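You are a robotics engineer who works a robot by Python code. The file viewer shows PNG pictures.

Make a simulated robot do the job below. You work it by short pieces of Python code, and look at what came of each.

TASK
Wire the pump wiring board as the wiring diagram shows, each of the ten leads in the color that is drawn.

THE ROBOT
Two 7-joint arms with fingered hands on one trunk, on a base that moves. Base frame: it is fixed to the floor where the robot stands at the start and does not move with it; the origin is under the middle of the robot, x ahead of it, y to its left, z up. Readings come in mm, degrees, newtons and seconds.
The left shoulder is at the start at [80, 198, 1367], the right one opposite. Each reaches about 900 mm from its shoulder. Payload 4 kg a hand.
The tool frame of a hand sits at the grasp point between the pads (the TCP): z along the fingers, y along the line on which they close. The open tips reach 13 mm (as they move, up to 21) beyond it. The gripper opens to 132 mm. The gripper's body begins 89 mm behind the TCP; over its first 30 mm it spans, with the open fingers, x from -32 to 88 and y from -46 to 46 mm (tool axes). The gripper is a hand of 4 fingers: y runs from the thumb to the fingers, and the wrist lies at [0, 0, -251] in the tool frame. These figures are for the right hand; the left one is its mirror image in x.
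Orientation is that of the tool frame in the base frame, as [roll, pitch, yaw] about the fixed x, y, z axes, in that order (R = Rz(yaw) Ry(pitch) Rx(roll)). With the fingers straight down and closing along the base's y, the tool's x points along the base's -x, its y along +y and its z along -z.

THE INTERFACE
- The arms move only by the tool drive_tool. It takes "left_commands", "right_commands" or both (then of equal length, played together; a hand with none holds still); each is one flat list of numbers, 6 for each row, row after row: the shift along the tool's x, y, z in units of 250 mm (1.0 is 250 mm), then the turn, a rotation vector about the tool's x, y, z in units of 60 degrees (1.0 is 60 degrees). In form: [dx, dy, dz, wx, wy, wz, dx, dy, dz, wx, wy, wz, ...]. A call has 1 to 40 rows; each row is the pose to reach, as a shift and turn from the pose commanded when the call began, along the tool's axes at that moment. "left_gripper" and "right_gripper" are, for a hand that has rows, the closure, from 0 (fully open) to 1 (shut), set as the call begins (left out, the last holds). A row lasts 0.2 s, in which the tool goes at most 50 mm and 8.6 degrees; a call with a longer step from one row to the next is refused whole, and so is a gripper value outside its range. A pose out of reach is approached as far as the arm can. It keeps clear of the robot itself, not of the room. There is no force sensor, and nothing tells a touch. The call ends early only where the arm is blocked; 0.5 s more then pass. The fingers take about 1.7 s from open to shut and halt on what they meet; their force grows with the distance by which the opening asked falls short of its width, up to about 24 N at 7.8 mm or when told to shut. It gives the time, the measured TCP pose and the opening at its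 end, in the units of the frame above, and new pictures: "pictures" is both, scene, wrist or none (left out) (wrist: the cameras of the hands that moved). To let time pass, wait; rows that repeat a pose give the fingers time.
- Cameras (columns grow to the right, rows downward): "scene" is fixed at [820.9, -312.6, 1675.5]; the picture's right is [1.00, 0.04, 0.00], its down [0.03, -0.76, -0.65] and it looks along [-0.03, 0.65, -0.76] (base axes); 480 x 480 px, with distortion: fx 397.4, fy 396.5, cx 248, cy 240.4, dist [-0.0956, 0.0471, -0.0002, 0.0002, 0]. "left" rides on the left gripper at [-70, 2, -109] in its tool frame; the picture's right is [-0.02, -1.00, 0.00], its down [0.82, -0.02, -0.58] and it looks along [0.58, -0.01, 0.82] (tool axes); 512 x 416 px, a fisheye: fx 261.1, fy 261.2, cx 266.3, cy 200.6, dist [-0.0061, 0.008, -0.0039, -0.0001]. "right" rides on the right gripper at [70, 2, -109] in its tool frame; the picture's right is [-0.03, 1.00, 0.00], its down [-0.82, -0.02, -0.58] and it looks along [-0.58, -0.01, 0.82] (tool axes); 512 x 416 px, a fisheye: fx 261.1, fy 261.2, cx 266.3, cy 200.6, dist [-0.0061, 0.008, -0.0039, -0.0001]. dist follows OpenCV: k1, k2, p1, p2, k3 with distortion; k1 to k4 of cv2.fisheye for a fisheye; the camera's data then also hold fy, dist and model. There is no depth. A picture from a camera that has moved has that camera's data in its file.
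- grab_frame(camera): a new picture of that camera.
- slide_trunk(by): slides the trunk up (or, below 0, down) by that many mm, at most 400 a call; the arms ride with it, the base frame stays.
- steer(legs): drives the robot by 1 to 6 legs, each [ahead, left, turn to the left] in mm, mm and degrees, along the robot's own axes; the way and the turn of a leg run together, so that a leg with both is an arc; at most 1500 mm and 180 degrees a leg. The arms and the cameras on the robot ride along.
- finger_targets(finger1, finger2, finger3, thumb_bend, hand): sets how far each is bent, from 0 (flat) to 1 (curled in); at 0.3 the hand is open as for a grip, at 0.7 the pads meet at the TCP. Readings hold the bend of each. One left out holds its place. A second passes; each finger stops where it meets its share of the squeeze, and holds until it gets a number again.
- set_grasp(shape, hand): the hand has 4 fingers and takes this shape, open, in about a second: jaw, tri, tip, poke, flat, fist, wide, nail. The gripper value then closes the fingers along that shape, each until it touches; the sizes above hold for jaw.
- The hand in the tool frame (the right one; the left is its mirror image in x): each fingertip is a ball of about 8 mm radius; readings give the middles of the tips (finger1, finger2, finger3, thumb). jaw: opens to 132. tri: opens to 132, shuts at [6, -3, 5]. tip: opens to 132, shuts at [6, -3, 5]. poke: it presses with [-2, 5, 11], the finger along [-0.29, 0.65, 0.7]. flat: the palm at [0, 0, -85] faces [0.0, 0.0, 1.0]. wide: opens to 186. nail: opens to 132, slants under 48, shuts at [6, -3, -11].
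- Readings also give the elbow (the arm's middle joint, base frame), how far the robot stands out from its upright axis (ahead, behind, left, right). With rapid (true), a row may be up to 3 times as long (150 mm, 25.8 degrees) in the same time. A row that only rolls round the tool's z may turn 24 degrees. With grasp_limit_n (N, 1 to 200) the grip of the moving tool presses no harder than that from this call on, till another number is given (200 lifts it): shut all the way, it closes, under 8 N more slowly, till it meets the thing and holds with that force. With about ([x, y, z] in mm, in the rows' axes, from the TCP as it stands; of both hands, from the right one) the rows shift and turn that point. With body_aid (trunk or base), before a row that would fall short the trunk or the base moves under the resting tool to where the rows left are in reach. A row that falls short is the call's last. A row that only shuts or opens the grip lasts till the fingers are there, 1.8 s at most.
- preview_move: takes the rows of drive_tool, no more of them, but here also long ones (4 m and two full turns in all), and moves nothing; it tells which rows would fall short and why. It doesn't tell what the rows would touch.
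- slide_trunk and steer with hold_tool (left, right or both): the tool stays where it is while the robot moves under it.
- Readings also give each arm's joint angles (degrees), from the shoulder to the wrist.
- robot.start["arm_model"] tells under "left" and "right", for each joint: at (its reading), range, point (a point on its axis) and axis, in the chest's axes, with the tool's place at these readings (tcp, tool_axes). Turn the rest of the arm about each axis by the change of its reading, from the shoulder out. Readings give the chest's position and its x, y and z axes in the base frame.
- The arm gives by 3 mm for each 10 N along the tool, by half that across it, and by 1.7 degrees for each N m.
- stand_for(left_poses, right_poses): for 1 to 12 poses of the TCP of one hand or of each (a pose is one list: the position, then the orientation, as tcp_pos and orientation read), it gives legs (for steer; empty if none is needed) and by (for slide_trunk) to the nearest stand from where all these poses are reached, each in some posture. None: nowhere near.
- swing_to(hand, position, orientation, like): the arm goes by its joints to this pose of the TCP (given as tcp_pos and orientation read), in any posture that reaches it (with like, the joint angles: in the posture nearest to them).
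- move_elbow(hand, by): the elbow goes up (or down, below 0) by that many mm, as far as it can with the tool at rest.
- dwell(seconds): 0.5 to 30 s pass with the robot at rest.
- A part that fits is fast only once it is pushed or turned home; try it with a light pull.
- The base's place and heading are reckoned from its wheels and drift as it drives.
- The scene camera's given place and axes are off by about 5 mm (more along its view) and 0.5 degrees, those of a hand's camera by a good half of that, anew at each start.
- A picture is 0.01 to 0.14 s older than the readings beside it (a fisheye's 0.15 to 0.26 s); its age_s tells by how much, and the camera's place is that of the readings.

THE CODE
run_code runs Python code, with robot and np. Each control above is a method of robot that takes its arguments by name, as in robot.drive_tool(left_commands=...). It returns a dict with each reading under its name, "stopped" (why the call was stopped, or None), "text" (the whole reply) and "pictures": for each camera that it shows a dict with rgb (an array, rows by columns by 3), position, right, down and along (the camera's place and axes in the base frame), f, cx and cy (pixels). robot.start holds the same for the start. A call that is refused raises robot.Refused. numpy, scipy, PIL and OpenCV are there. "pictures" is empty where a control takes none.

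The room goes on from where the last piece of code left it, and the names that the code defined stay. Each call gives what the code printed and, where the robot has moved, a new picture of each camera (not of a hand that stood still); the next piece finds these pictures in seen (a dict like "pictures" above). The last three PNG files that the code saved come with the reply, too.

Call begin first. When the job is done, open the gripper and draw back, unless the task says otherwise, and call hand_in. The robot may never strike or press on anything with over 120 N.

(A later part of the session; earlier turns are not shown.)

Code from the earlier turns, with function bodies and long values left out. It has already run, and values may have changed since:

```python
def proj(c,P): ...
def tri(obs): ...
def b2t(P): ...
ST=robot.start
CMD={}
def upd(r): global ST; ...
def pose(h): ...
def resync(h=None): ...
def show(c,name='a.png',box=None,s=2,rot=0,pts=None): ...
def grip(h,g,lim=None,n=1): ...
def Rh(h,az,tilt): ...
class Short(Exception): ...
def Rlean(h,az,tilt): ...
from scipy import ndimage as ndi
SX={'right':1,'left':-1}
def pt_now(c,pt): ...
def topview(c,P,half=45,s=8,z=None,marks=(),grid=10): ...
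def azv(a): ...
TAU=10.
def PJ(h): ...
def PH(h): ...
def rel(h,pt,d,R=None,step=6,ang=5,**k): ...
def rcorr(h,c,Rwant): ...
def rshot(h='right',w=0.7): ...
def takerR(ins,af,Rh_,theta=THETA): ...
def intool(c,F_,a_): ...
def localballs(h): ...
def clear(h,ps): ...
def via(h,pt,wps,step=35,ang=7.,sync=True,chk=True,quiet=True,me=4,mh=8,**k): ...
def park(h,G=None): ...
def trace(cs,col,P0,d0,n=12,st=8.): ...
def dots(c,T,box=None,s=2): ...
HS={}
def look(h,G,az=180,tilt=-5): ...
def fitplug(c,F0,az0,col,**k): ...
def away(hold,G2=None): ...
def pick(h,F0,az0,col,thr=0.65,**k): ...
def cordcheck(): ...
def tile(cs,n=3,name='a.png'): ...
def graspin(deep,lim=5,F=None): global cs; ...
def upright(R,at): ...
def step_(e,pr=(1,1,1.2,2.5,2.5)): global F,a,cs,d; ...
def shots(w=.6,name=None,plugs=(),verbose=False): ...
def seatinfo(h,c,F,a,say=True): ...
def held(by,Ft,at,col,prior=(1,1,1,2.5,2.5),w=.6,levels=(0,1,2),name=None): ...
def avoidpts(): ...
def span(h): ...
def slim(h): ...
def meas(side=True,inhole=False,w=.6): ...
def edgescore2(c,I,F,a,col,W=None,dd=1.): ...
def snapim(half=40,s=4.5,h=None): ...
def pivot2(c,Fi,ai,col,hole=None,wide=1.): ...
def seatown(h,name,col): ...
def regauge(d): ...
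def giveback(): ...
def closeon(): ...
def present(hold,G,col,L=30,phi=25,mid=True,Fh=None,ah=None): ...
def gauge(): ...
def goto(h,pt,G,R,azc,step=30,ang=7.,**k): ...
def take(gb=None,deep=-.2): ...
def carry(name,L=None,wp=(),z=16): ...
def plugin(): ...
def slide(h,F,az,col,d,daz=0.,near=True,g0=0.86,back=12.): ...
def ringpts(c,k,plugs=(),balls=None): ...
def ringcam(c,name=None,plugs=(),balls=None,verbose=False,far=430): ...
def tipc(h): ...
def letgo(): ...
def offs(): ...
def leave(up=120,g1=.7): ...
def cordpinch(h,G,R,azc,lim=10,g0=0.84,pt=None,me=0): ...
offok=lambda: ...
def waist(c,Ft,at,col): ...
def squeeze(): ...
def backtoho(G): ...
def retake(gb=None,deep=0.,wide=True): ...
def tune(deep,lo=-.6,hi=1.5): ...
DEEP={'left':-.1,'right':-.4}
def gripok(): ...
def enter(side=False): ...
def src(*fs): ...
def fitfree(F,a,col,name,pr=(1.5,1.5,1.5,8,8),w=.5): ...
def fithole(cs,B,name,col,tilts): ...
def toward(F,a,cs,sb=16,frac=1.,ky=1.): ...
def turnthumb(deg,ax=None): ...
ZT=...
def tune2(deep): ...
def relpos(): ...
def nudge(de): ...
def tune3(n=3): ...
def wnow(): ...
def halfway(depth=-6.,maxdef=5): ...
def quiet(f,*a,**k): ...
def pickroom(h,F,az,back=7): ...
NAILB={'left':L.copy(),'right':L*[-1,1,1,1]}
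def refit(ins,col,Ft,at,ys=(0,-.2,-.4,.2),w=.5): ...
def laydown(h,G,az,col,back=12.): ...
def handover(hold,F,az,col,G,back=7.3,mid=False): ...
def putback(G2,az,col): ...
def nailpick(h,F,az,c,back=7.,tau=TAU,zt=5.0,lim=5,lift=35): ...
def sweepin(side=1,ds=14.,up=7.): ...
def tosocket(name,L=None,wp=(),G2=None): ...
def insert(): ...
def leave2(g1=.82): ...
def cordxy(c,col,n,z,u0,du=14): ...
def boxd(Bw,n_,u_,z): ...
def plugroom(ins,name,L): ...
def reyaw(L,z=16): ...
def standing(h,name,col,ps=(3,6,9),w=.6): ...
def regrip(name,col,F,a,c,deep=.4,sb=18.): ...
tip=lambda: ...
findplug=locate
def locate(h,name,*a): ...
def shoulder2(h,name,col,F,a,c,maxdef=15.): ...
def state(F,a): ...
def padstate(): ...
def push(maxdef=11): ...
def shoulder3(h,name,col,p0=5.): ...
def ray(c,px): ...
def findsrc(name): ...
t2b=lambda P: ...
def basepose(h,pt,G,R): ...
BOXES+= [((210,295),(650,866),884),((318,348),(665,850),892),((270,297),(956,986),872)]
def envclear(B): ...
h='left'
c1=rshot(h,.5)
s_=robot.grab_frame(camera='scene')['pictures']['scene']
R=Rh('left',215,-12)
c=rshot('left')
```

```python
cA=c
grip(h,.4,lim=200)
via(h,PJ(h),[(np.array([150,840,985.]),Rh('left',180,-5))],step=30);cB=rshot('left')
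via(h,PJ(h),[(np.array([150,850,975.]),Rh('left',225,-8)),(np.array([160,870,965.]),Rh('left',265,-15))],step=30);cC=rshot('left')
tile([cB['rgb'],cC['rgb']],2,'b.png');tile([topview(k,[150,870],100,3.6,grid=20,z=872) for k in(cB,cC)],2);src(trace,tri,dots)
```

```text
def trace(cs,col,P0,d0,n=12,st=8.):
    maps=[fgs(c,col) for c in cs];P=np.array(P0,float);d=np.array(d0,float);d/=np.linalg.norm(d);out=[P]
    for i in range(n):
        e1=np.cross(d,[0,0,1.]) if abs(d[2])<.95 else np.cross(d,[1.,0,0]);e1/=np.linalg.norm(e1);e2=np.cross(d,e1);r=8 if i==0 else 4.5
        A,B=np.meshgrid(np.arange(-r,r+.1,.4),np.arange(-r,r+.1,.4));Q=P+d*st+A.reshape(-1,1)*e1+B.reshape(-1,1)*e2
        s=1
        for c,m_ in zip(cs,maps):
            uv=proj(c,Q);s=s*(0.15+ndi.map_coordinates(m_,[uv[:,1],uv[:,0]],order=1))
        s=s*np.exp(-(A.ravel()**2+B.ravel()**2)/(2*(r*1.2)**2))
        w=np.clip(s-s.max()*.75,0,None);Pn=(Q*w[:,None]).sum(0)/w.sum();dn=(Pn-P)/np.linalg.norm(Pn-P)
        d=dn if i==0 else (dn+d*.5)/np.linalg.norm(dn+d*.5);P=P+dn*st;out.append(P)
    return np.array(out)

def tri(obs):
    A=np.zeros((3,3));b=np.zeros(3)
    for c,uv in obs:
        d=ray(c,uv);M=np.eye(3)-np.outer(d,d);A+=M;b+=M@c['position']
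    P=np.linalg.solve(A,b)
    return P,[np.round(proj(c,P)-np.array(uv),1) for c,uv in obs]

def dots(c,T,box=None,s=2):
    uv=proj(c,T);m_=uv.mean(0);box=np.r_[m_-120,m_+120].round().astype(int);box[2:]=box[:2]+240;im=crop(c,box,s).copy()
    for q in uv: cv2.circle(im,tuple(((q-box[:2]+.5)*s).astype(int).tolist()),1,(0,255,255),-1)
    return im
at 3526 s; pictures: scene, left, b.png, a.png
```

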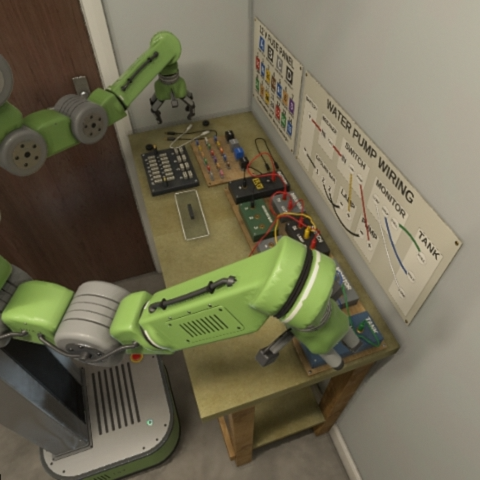

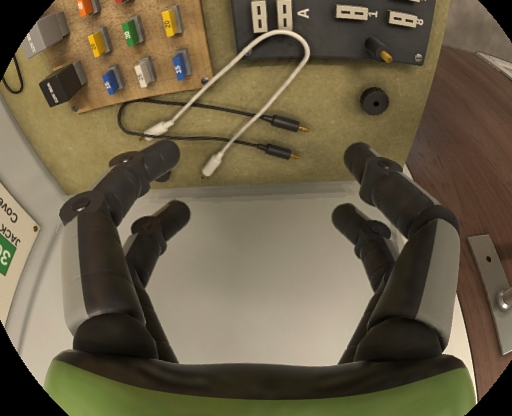

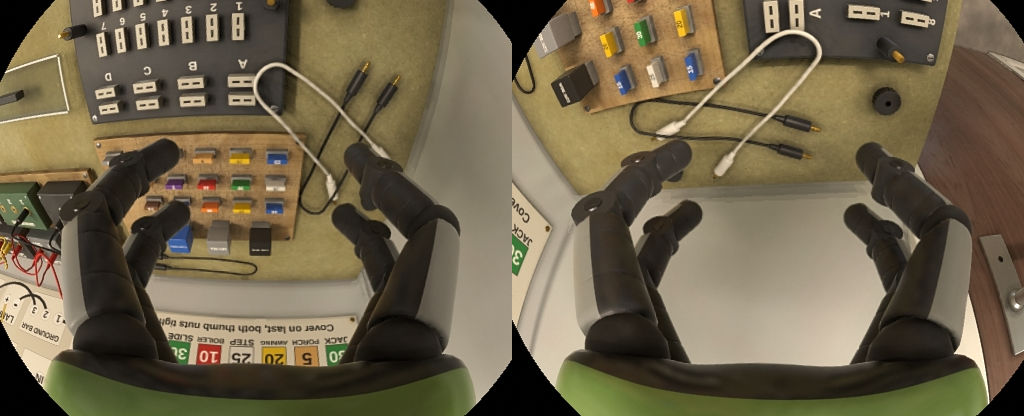

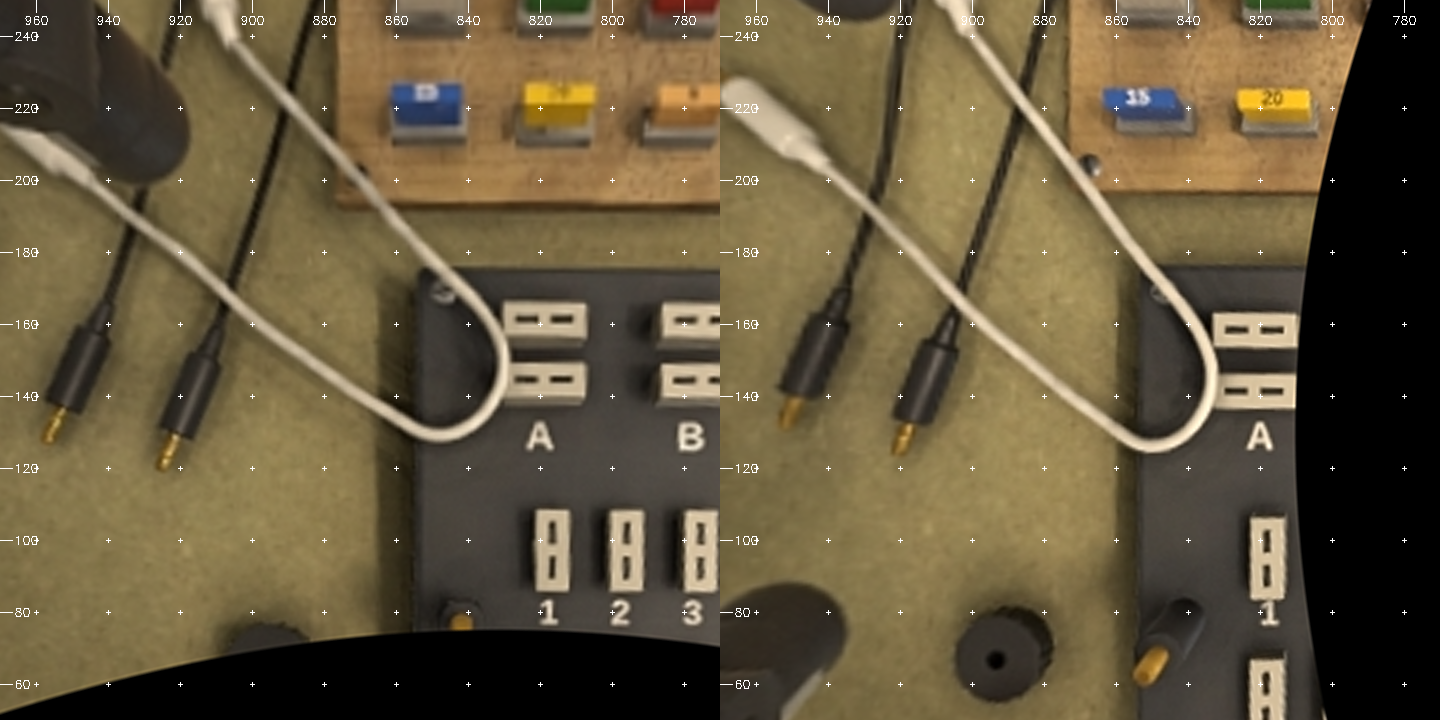

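```python
def cordpt(c,z,P,dirv,col='white',hw=10):
    e=azv(dirv+90);ts=np.arange(-hw,hw,.2);Q=np.r_[P[:2],z]+ts[:,None]*e;uv=proj(c,Q);m_=c['rgb'].astype(float).mean(-1)*(1 if col=='white' else -1);v=ndi.map_coordinates(m_,[uv[:,1],uv[:,0]],order=1);k=v>(v.max()*.6+np.median(v)*.4);return ts[k].mean()
for P in([137,864],[146,875],[160,893],[175,912]):
    print(P,[(z,[round(cordpt(k,z,np.array(P,float),52),1) for k in(cA,cB,cC)]) for z in(858,868,878,888)])
print([k['position'].round(0) for k in(cA,cB,cC)])
```

```text
[137, 864] [(858, [np.float64(2.0), np.float64(-1.4), np.float64(7.3)]), (868, [np.float64(1.6), np.float64(-0.1), np.float64(4.2)]), (878, [np.float64(1.2), np.float64(1.2), np.float64(1.0)]), (888, [np.float64(0.9), np.float64(2.4), np.float64(-2.1)])]
[146, 875] [(858, [np.float64(3.2), np.float64(0.5), np.float64(7.9)]), (868, [np.float64(2.8), np.float64(1.5), np.float64(4.8)]), (878, [np.float64(2.3), np.float64(2.5), np.float64(1.4)]), (888, [np.float64(1.9), np.float64(3.6), np.float64(-2.0)])]
[160, 893] [(858, [np.float64(3.6), np.float64(1.4), np.float64(7.2)]), (868, [np.float64(3.2), np.float64(2.5), np.float64(4.0)]), (878, [np.float64(2.6), np.float64(3.5), np.float64(0.5)]), (888, [np.float64(1.9), np.float64(4.2), np.float64(-3.1)])]
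[175, 912] [(858, [np.float64(2.3), np.float64(0.7), np.float64(5.1)]), (868, [np.float64(1.4), np.float64(1.3), np.float64(1.1)]), (878, [np.float64(0.5), np.float64(1.7), np.float64(-2.8)]), (888, [np.float64(-0.4), np.float64(2.5), np.float64(-6.5)])]
[array([ 131.,  845., 1072.]), array([  90.,  839., 1090.]), array([ 151.,  790., 1059.])]
at 3526 s; pictures: none, as the robot has not moved
```

```python
BOXES[3]=((15,178),(645,856),873);BOXES+=[((15,168),(660,832),882),((66,84),(834,852),918),((52,82),(878,906),872)]
grip(h,.88,lim=200);R=Rlean(h,52,20);G=np.array([145.5,878,865.5])
print(clear(h,[(G-R@PJ(h),R)]));Lj=localballs(h);Bw=np.c_[Lj[:,:3]@R.T+G-R@PJ(h),Lj[:,3]];print([(i,boxd(Bw,*BOXES[i])) for i in(3,4,7,10,11,12)])
via(h,PJ(h),[(G-R[:,2]*70,R),(G-R[:,2]*30,R)],step=15,me=0);c=rshot(h,.5)
rel(h,PJ(h),G-pt_now(c,PJ(h)),rcorr(h,c,R),step=6);c1=rshot(h,.5);print(pt_now(c1,PJ(h))-G)
tile([c['rgb'],c1['rgb']])
```

```text
((np.float64(-5.09791370494878), 'box3'), np.float64(728.5208504739625))
[(3, -5.1), (4, 18.8), (7, 17.9), (10, 8.4), (11, 24.4), (12, 24.4)]
[0.79 0.92 1.69]
at 3533 s; pictures: scene, left, a.png
```

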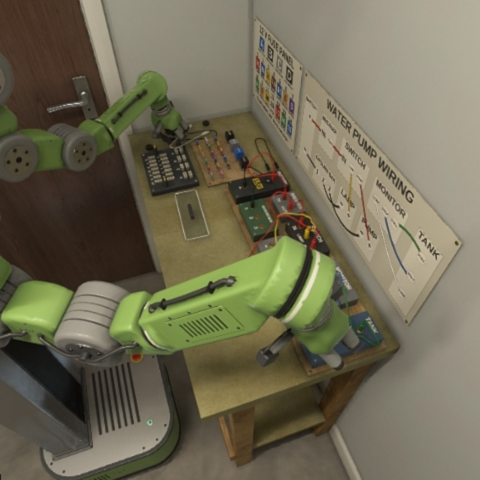

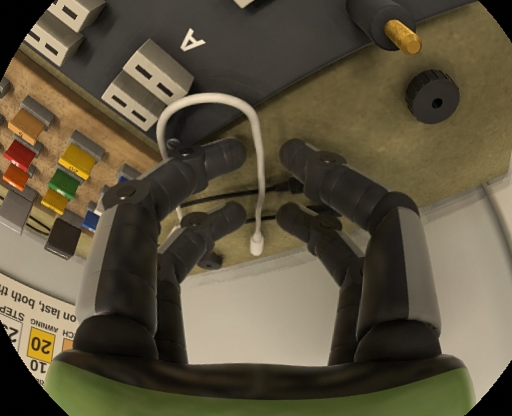

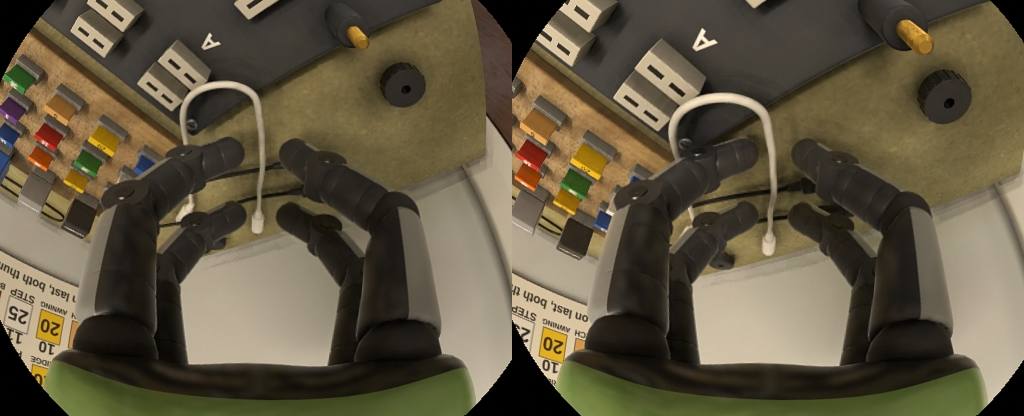

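```python
grip(h,1.0,lim=12);grip(h,1.0);c1=rshot(h,.5)
rel(h,PJ(h),[5,8,50],step=8);c2=rshot(h,.6);print(span(h));tile([c1['rgb'],c2['rgb']])
```

```text
10.5
at 3538 s; pictures: scene, left, a.png
```

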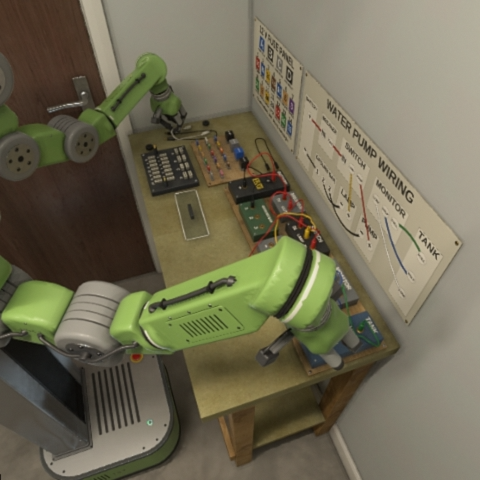

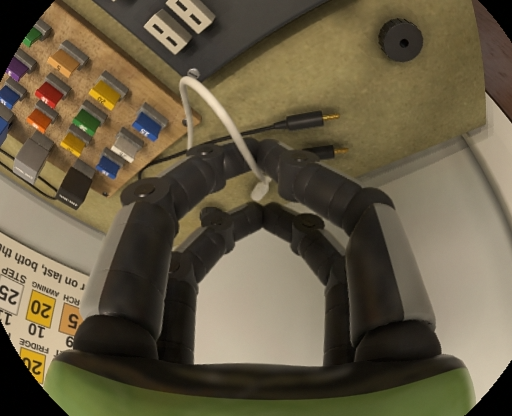

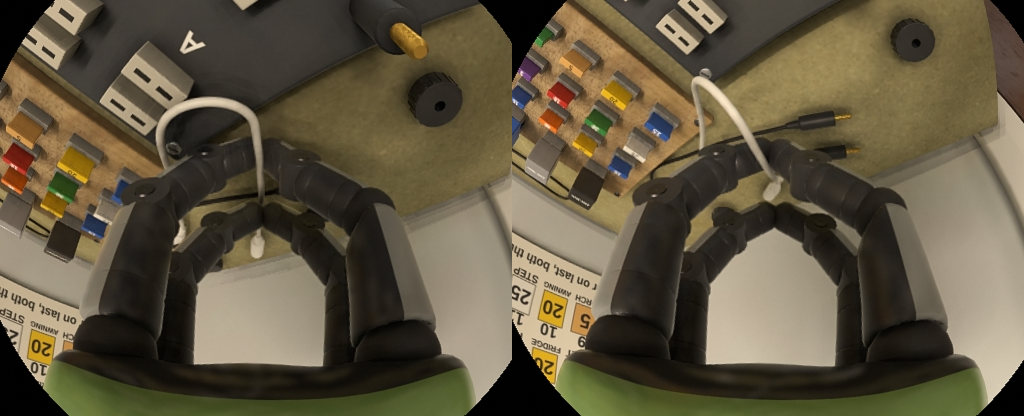

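```python
via(h,PJ(h),[(np.array([150,895,990.]),Rlean(h,45,15)),(np.array([150,895,1060.]),Rlean(h,40,15))],step=10,me=0);c1=rshot(h,.8)
s1=robot.grab_frame(camera='scene')['pictures']['scene']
tile([c1['rgb'],show(s1,None,(120,40,280,180),3)])
```

```text
at 3543 s; pictures: scene, left, a.png
```

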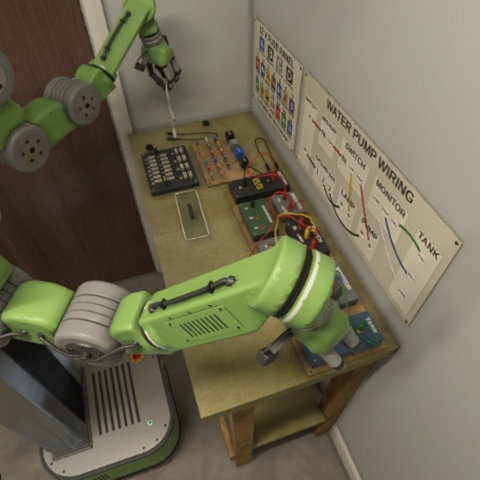

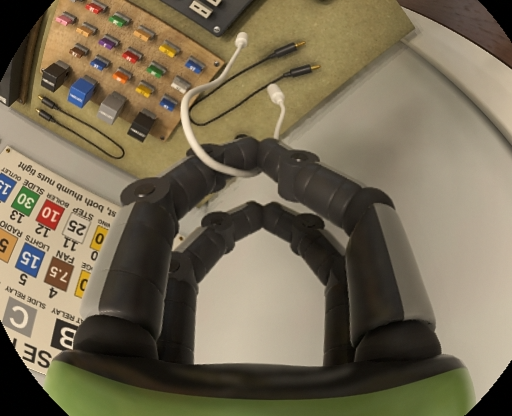

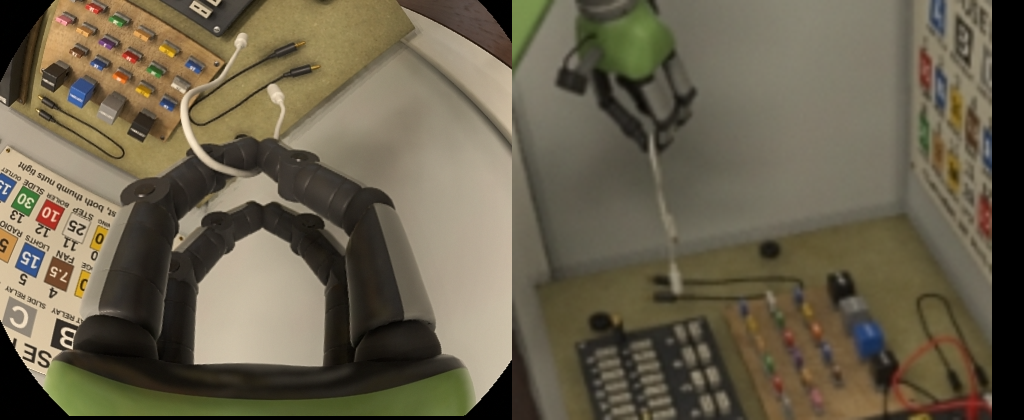

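```python
R=Rlean(h,0,15)
via(h,PJ(h),[(np.array([160,890,1140.]),Rlean(h,35,20)),(np.array([170,700,1150.]),Rlean(h,15,22)),(np.array([160,480,1150.]),Rlean(h,-5,22)),(np.array([105,335,1110.]),Rlean(h,-10,22))],step=14,me=0)
c1=rshot(h,1.5);s1=robot.grab_frame(camera='scene')['pictures']['scene']
tile([c1['rgb'],show(s1,None,(120,140,320,340),2)])
```

```text
at 3558 s; pictures: scene, left, a.png
```

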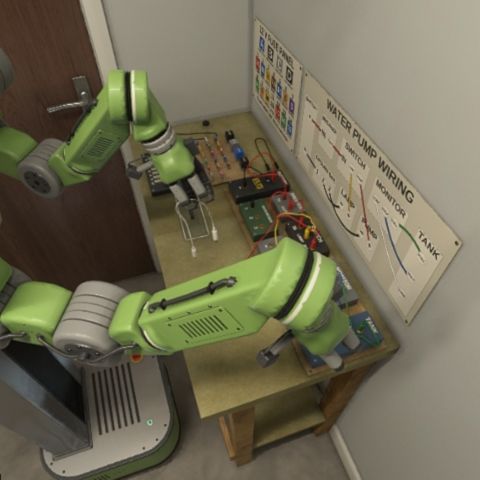

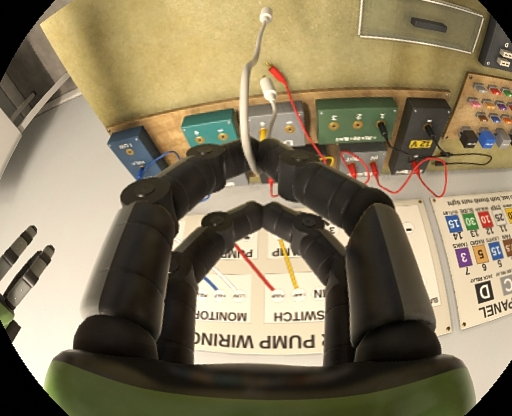

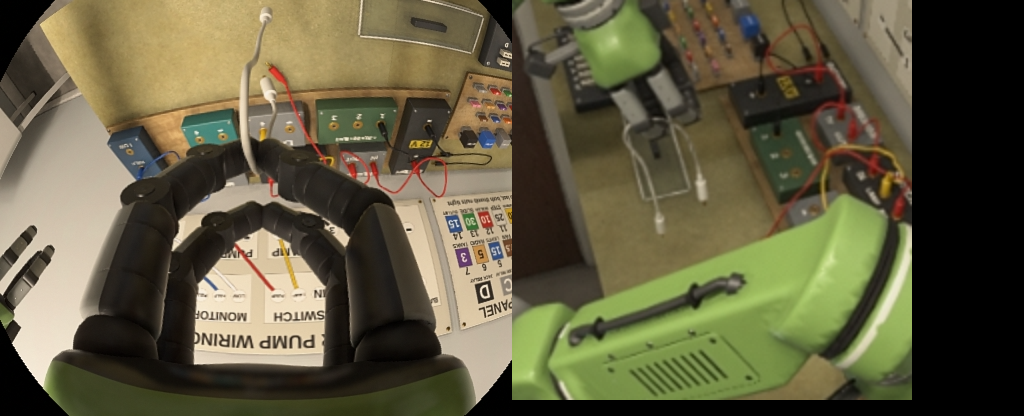

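```python
R=Rlean(h,-10,15)
via(h,PJ(h),[(np.array([110,335,1065.]),R),(np.array([120,305,1020.]),R),(np.array([130,285,985.]),R),(np.array([125,245,940.]),R),(np.array([110,185,882.]),R)],step=10,me=0)
c1=rshot(h,.5);grip(h,.5,lim=200);c2=rshot(h,.5)
via(h,PJ(h),[(np.array([110,185,930.]),R)],step=8,me=0);c3=rshot(h,.5)
tile([c1['rgb'],c2['rgb'],c3['rgb']])
```

```text
at 3570 s; pictures: scene, left, a.png
```

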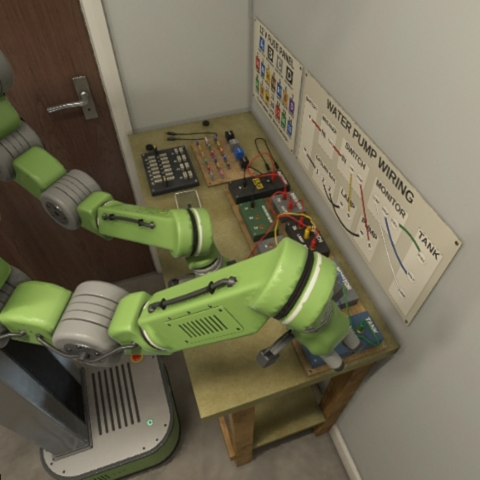

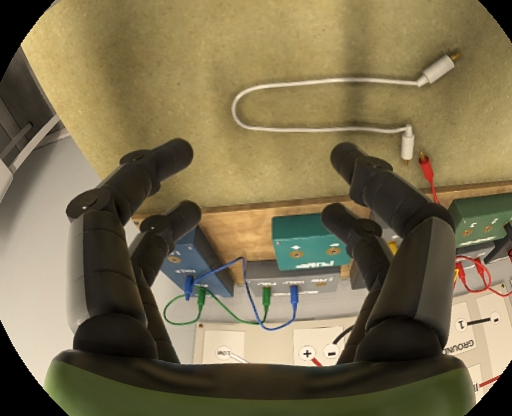

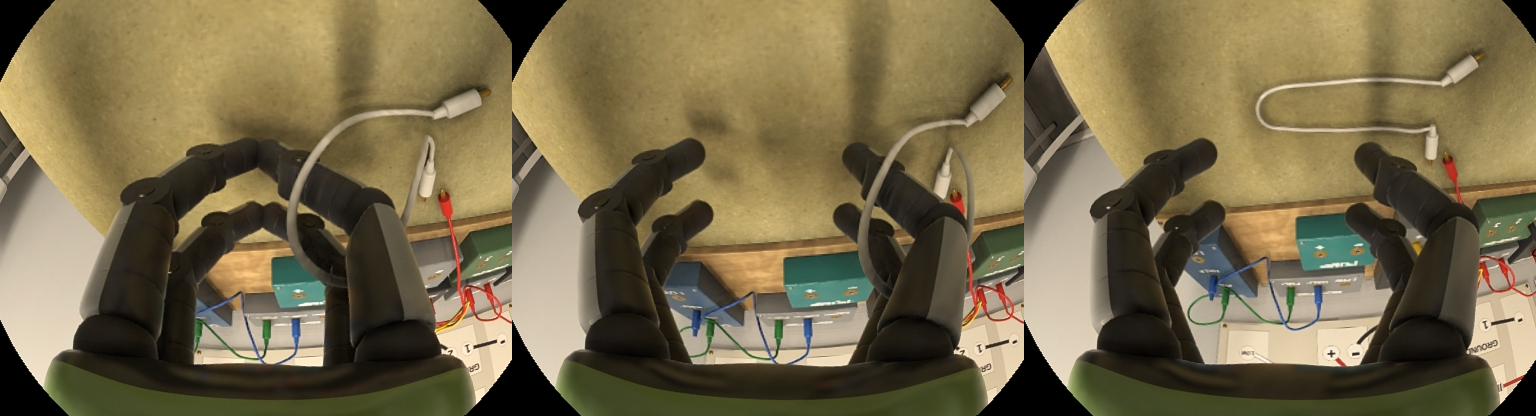

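```python
F,az=findplug(c3,(451,61),(425,77),'white');F2w,az2w=findplug(c3,(407,158),(408,134),'white')
print(pickroom('left',F,az),b2t(ST['chest position']))
ims=pick('left',F,az,'white',back=7.8)[1:]
ims+=present('left',[172,250,968],'white',mid=False);room=cordcheck();tile(ims,4)
```

```text
plug [ 92.2 325.1 857.4] 130.0 0.93
plug [185.6 304.4 857.4] 9.3 0.91
(np.float64(3.1474523328323585), 'box0') [-318.99  342.32 1352.4 ]
plug [ 92.24 324.17 857.35] 129.7 0.85
down [-1.41 -1.16  0.24] down [ 0.71 -0.53 -0.82] span 22.0 -> 21.2
held [1.01 0.92] [-10.38  -0.49  -7.28] [0.99 0.   0.17] from front 7.7 span 21.2 [10, 6]
cord [ 0.14 -0.32 -0.94] in taker [-0.3  -0.71  0.64] q 0.45 room 0.0
at 3598 s; pictures: scene, right, left, a.png
```

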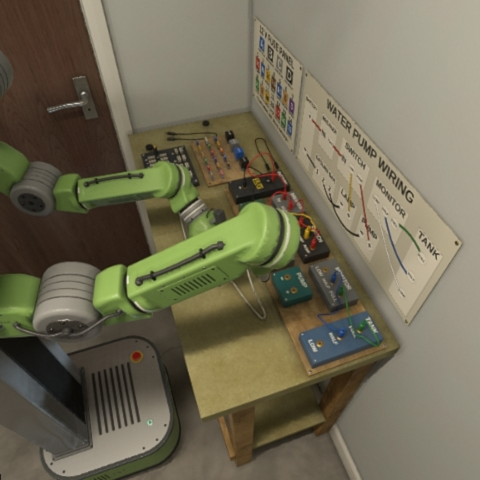

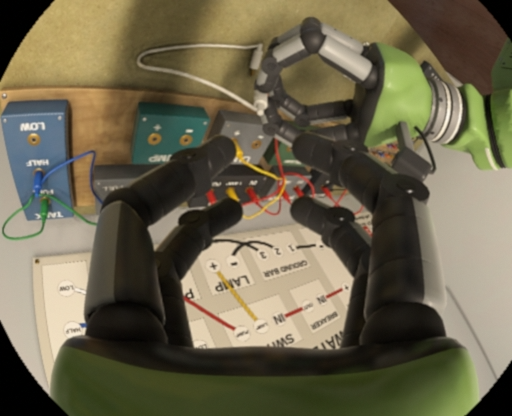

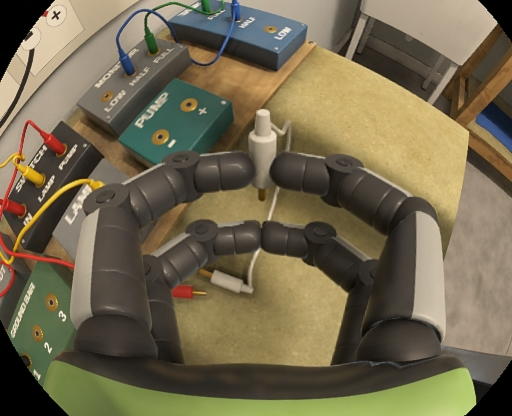

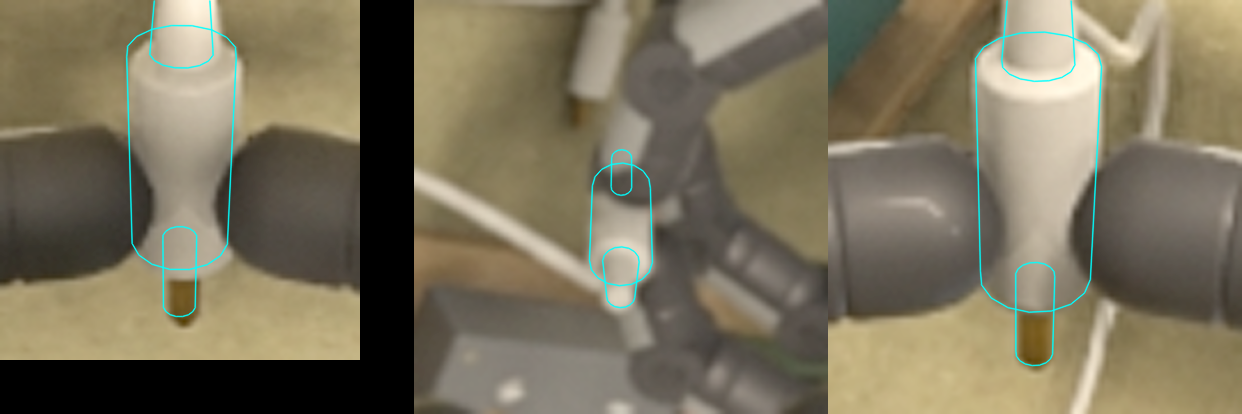

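```python
def sweepin(side=1,ds=14.,up=7.,g=.80):
    "side=+1: come down on the camera side of the cord and push it toward the far pair"
    hold,ins,col=HS['hold'],HS['ins'],HS['col'];Fh,ah,Ff,af=HS['Fh'],HS['ah'],HS['Ff'],HS['af'];pt=PJ(ins)
    gb=float(np.clip((Fh-PH(hold))@ah+10.3,17.3,19.5));Rt2=takerR(ins,af,HS['cs'][hold]['T'][1]);ex=Rt2[:,0]*SX[ins];ex=ex-af*(ex@af);ex/=np.linalg.norm(ex)
    G=Ff-af*gb;grip(ins,g,lim=200)
    via(ins,pt,[(G-af*55+ex*ds*side,Rt2)],step=12,mh=-2)
    cs,Ff,af,sc=held(hold,Fh,ah,col,(1,1,1,3,3),w=.5,levels=(1,2));Fh,ah=intool(cs[hold],Ff,af);G=Ff-af*gb;HS.update(Fh=Fh,ah=ah,Ff=Ff,af=af,cs=cs);print('near',sc,Fh.round(1))
    rel(ins,pt,G-af*up+ex*ds*side-pt_now(cs[ins],pt),rcorr(ins,cs[ins],Rt2),step=7);c1=rshot(ins,.5)
    rel(ins,pt,-ex*ds*side+af*up*.3,step=4);rel(ins,pt,af*up*.7,step=4);c2=rshot(ins,.5)
    return [np.array(show(k,None,(166,70,366,270),2)) for k in(c1,c2)]
DEEP['right']=-.6
ims=sweepin(up=2.,g=.82,ds=13);ims+=retake(deep=DEEP['right']);tile(ims,4)
```

```text
near [0.94 0.94] [-10.3  -0.4  -7.5]
  off 0.3 side -0.7 along -0.7 turn 1 [1.15 0.87] [5, 6] [-10.4  -0.3  -7.7] [0.99 0.01 0.16]
at 3607 s; pictures: scene, right, a.png
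```

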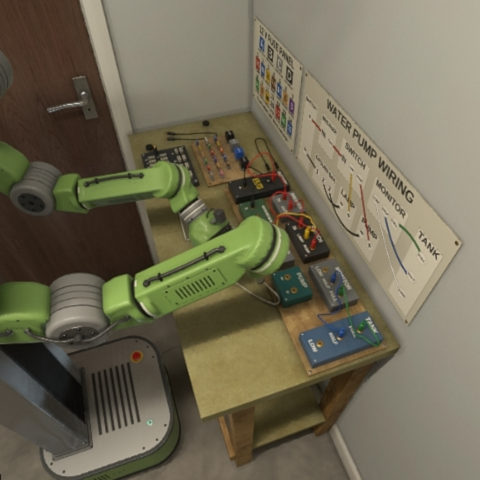

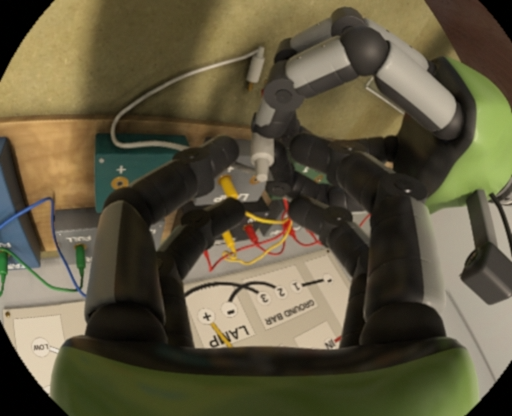

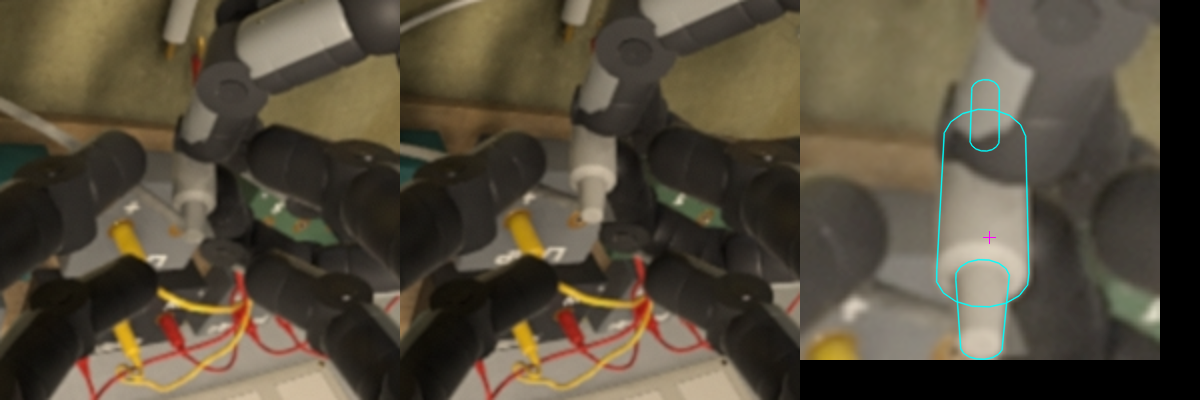

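```python
ims=squeeze();tile(ims)
if not .52<=HS['waist'][0]<=.78: raise Short()
ims+=letgo();w=wnow();tile(ims,4)
print([(L_,plugroom('right','TLOW',L_)) for L_ in(-15,0,15,30)])
```

```text
span 19.2 holder shift -0.4 waist (np.float64(0.58), np.float64(-0.1))
span 19.2 offset 0.3 from front 16.1 axis [ 0.39 -0.06  0.92]
[0.69 0.77] [10, 3] 19.2
waist 0.57 span 19.2
[(-15, ((4.8, 'THALF'), 146.4)), (0, ((3.9, 'THALF'), 147.9)), (15, ((2.4, 'THALF'), 147.2)), (30, ((3.7, 'THALF'), 144.9))]
at 3617 s; pictures: scene, right, left, a.png
```

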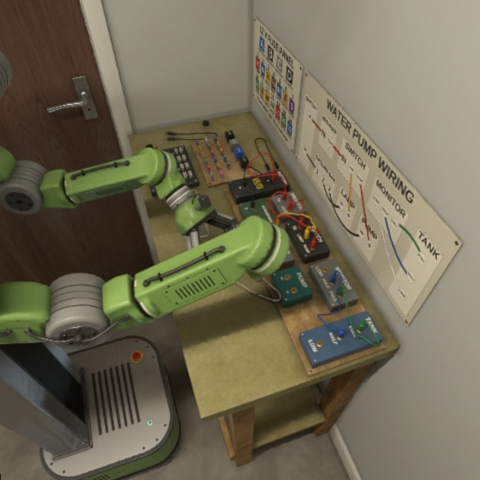

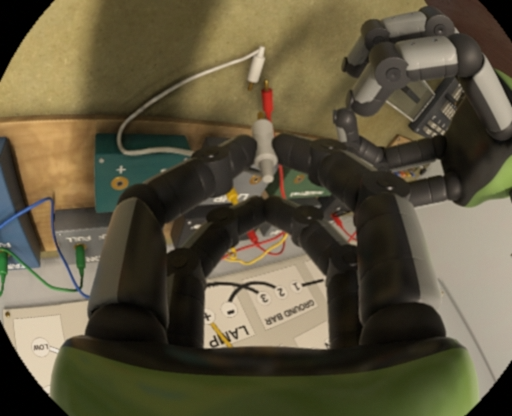

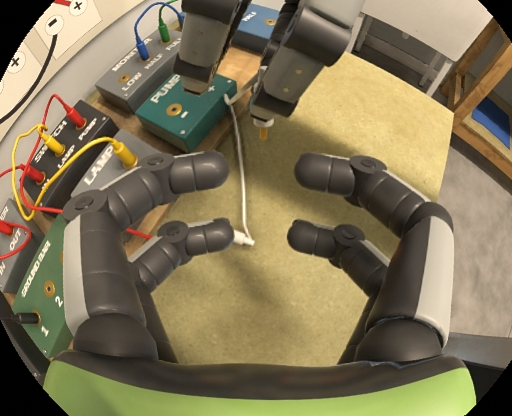

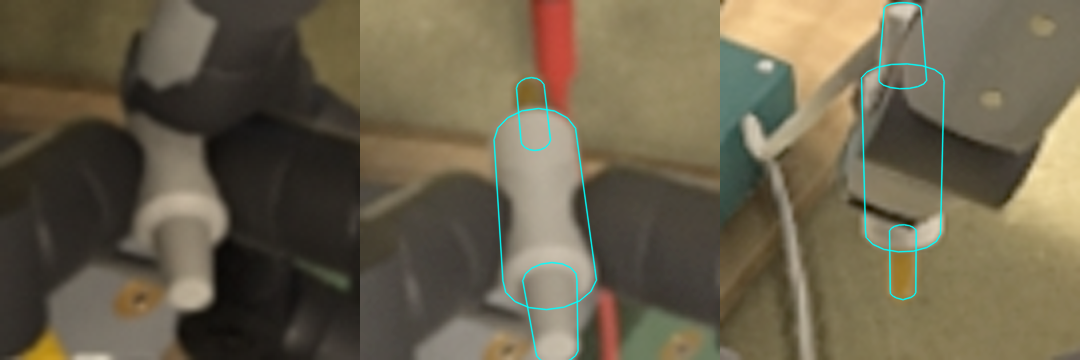

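```python
def carryto(name,L,wp=()):
    ins,hold,col=HS['ins'],HS['hold'],HS['col'];grip(ins,1.0,lim=10)
    away(hold,np.array([150,480,1030.]) if hold=='left' else np.array([150,200,1030.]))
    im=carry(name,L=L,wp=wp);print('waist',waist(HS['c'],HS['Fi'],HS['ai'],col));tile([im])
carryto('TLOW',0,[[200,150,985],[255,70,970]])
```

```text
tip [-2.  -0.7 18.2]  tilt [-0.1  1.4] err [-1.5 -0.5  3. ] fit 0.73 n [6] span 19.9 offset 0.4 from front 16.2 axis [ 0.4  -0.03  0.92]
waist (np.float64(0.64), np.float64(0.6))
at 3629 s; pictures: scene, right, left, a.png
```

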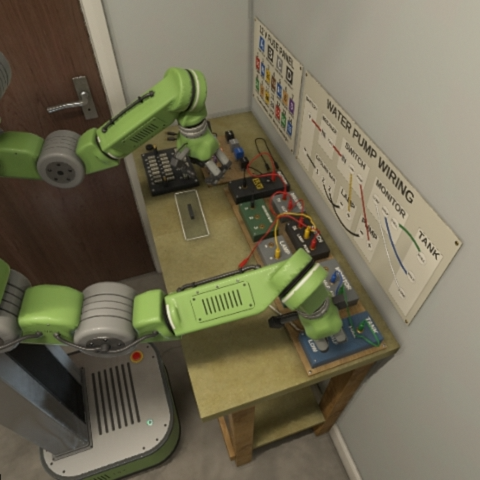

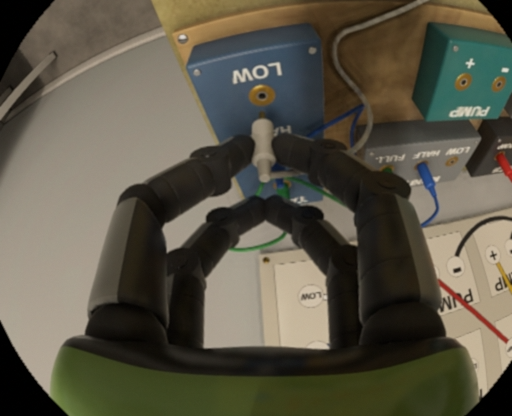

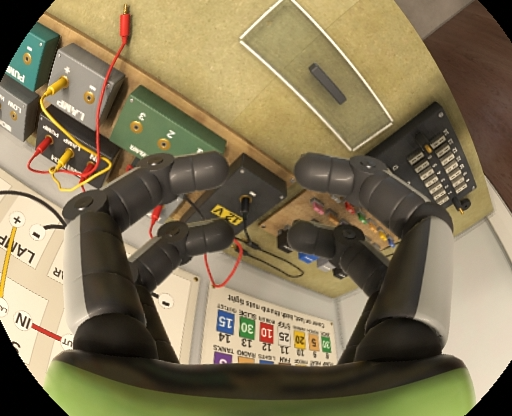

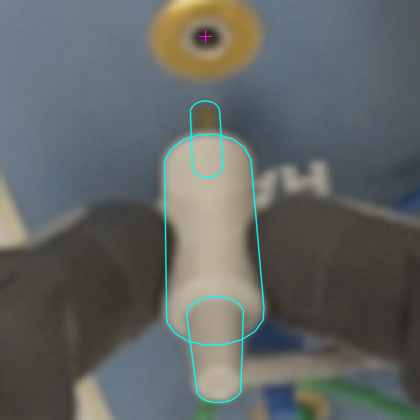

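```python
insert()
```

```text
tip [-1.9 -0.5 18.3] tilt [-0.1 1.7] err [-1.5 -0.5 3.1] 0.72 18.8 0.4 16.2

waist 0.59
 tip [1.2 1.4 4.9] tilt [-0.2 0.2] err [-0.5 -0.6 2.6] 0.83 18.8 0.4 16.2
 tip [ 1. -0.5 2. ] tilt [-0.7 0. ] err [-0.2 -1.7 2.6] 0.83 18.8 0.3 16.2
 tip [-0.3 -0.2 1.3] tilt [-1.6 -0.2] err [-0.4 0.1 2.5] 0.84 18.8 0.3 16.1
 tip [-0.4 0. -1.1] tilt [-2.6 0.3] err [-0.1 -1.3 1.9] 0.85 18.9 0.3 16.2
 tip [-0.7 0.2 -1.6] tilt [-3.1 0.5] err [-0.3 -1.3 2.9] 0.83 18.9 0.3 16.2
 tip [-0.6 0.2 -2.6] tilt [-3.5 0.5] err [-0.7 -0.7 3.3] 0.86 18.9 0.3 16.1

 tip [-0.2 0. -3.7] tilt [-0.2 0.4] err [-1.2 -0.9 4.1] 0.81 19.3 -0.0 16.2
 tip [-0.1 0. -6.3] tilt [-0.8 0.3] err [-0.2 1.3 4.8] 0.85 19.3 -0.0 16.1
 tip [-0.1 0. -7.1] tilt [-1.1 0.9] err [ 0.7 -0.6 6.5] 0.84 19.3 -0.1 15.7
 tip [-0.2 -0. -8. ] tilt [-0.9 -0.1] err [ 0. -1.2 6.8] 0.84 19.3 -0.2 15.5
 tip [ -0.4 -0.1 -10.7] tilt [-2.2 -0.4] err [-0.9 -0.2 7.3] 0.82 19.3 -0.2 15.3
 tip [ -0.3 -0. -12.1] tilt [-0.7 0.2] err [-0.2 0.1 9.1] 0.71 19.3 -0.3 15.5
TLOW proud 0.1 tilt [0.4 0.6] [0.89] 3
at 3648 s; pictures: scene, right, a.png
```

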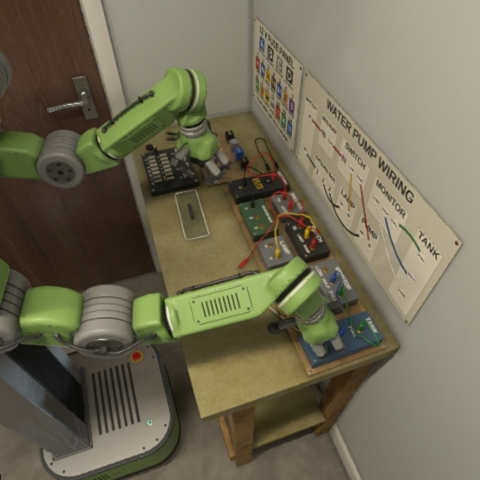

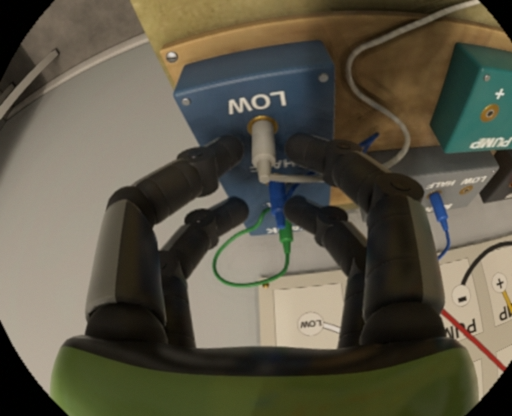

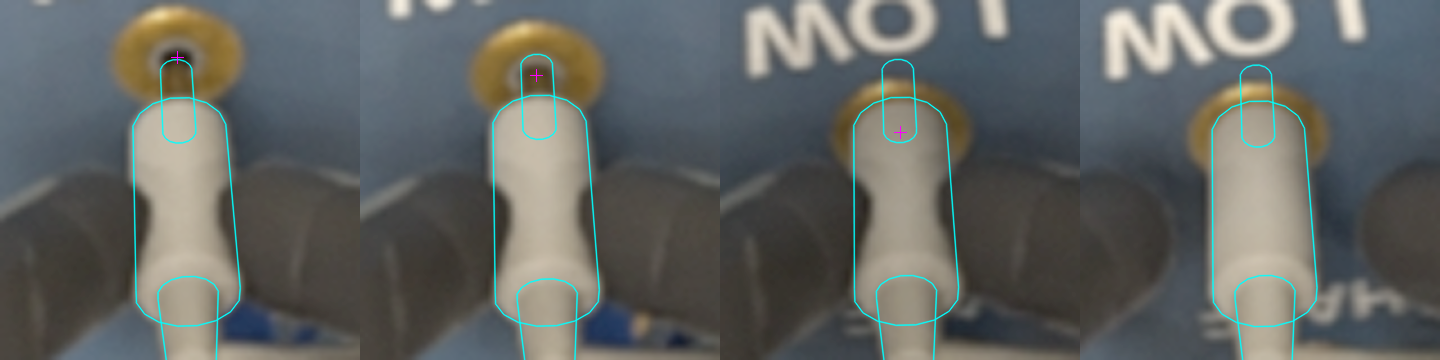

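```python
c1=leave2(.84);rel('right',PJ('right'),-CMD['right'][1][:,2]*40,step=10)
c=look('right',np.array([200,220,1010.]),180,-6)
tile([c1['rgb'],c['rgb'],topview(c,[205,240],95,2.8)])
```

```text
at 3658 s; pictures: scene, right, a.png
```

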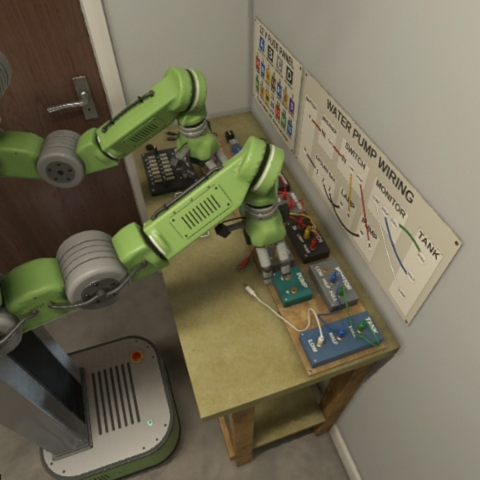

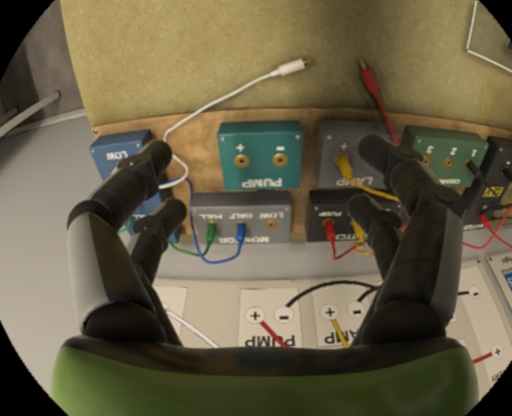

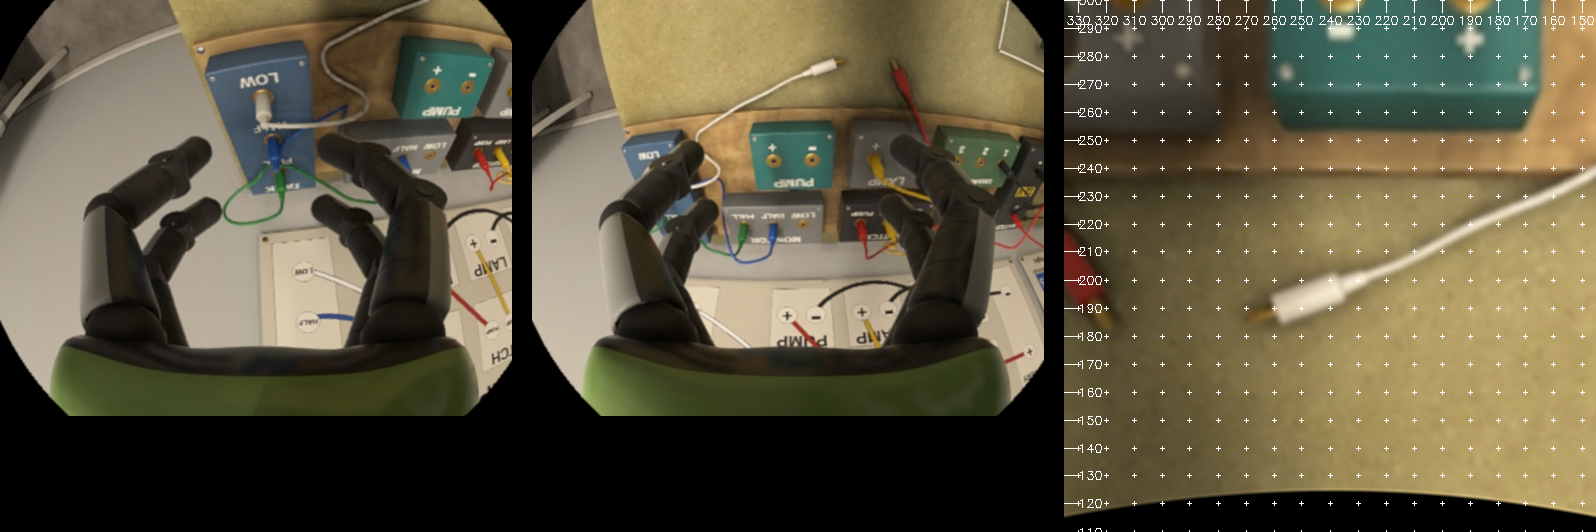

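```python
F,az,sc=fitplug(c,np.array([190,259,ZT+5.3]),108,'white');print(F,az,sc,pickroom('left',F,az))
def pickroom2(h,F,az,back=7.8):
    L=NAILB[h];R=Rlean(h,az,TAU);G=F-azv(az)*back;G[2]=ZT+5;Bw=np.c_[L[:,:3]@R.T+G-R@PH(h),L[:,3]];return [boxd(Bw,*b) for b in(((238,440),(5,625),862),((253,425),(15,615),892))]
print(pickroom2('left',F,az))
if min(pickroom2('left',F,az))<2:
    F,az=slide('right',F,az,'white',[[-12,0],[-25,-4]],daz=12,near=False,g0=.87,back=12.)
    c=rshot('right',.5);F,az,sc=fitplug(c,F,az,'white');print(F,az,sc,pickroom2('left',F,az));tile([c['rgb']])
    via('right',PJ('right'),[(np.array([190,220,990.]),None)],step=20,me=0)
park('right')
```

```text
[189.65 259.34 857.35] 109.59159691025546 0.9098869987716331 (np.float64(-8.694177941214692), 'box2')
[-0.5, -5.5]
cage [-1.26 -1.21  1.76] [[18.0, 6.3, 3.6], [-18.5, 8.5, 4.3], [-18.2, -8.5, 4.2], [18.1, -6.1, 3.5]]
[161.46 253.83 857.35] 121.47936243043398 0.9030889616702409 [24.4, 22.6]
at 3680 s; pictures: scene, right, a.png
```

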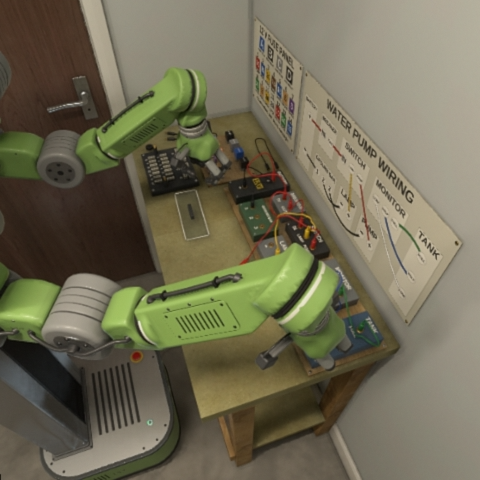

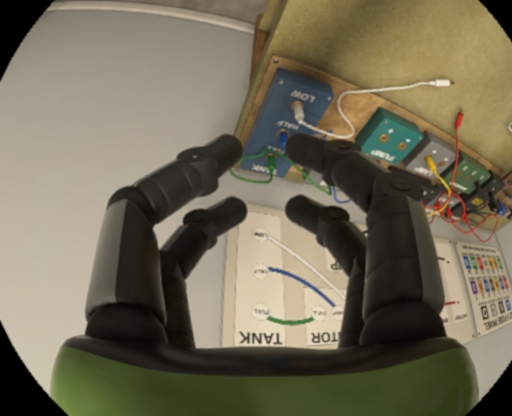

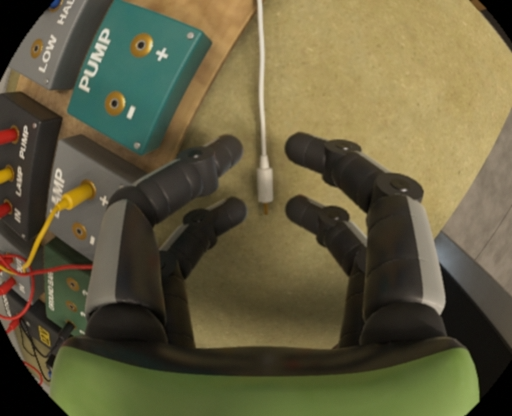

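```python
ims=pick('left',F,az,'white',back=7.8)[1:]
ims+=present('left',[172,245,968],'white',mid=False);room=cordcheck();tile(ims,4)
```

```text
plug [161.99 253.52 857.35] 121.9 0.85
down [-1.41  0.56 -0.99] down [-0.29 -0.5  -1.74] span 22.4 -> 23.8
held [1.07 1.07] [-9.1  -0.72 -7.87] [ 1.   -0.01 -0.01] from front 8.9 span 20.9 [10, 6]
cord [ 0.42 -0.6   0.68] in taker [ 0.42 -0.2  -0.89] q 0.35 room 20.5
at 3702 s; pictures: scene, right, left, a.png
```

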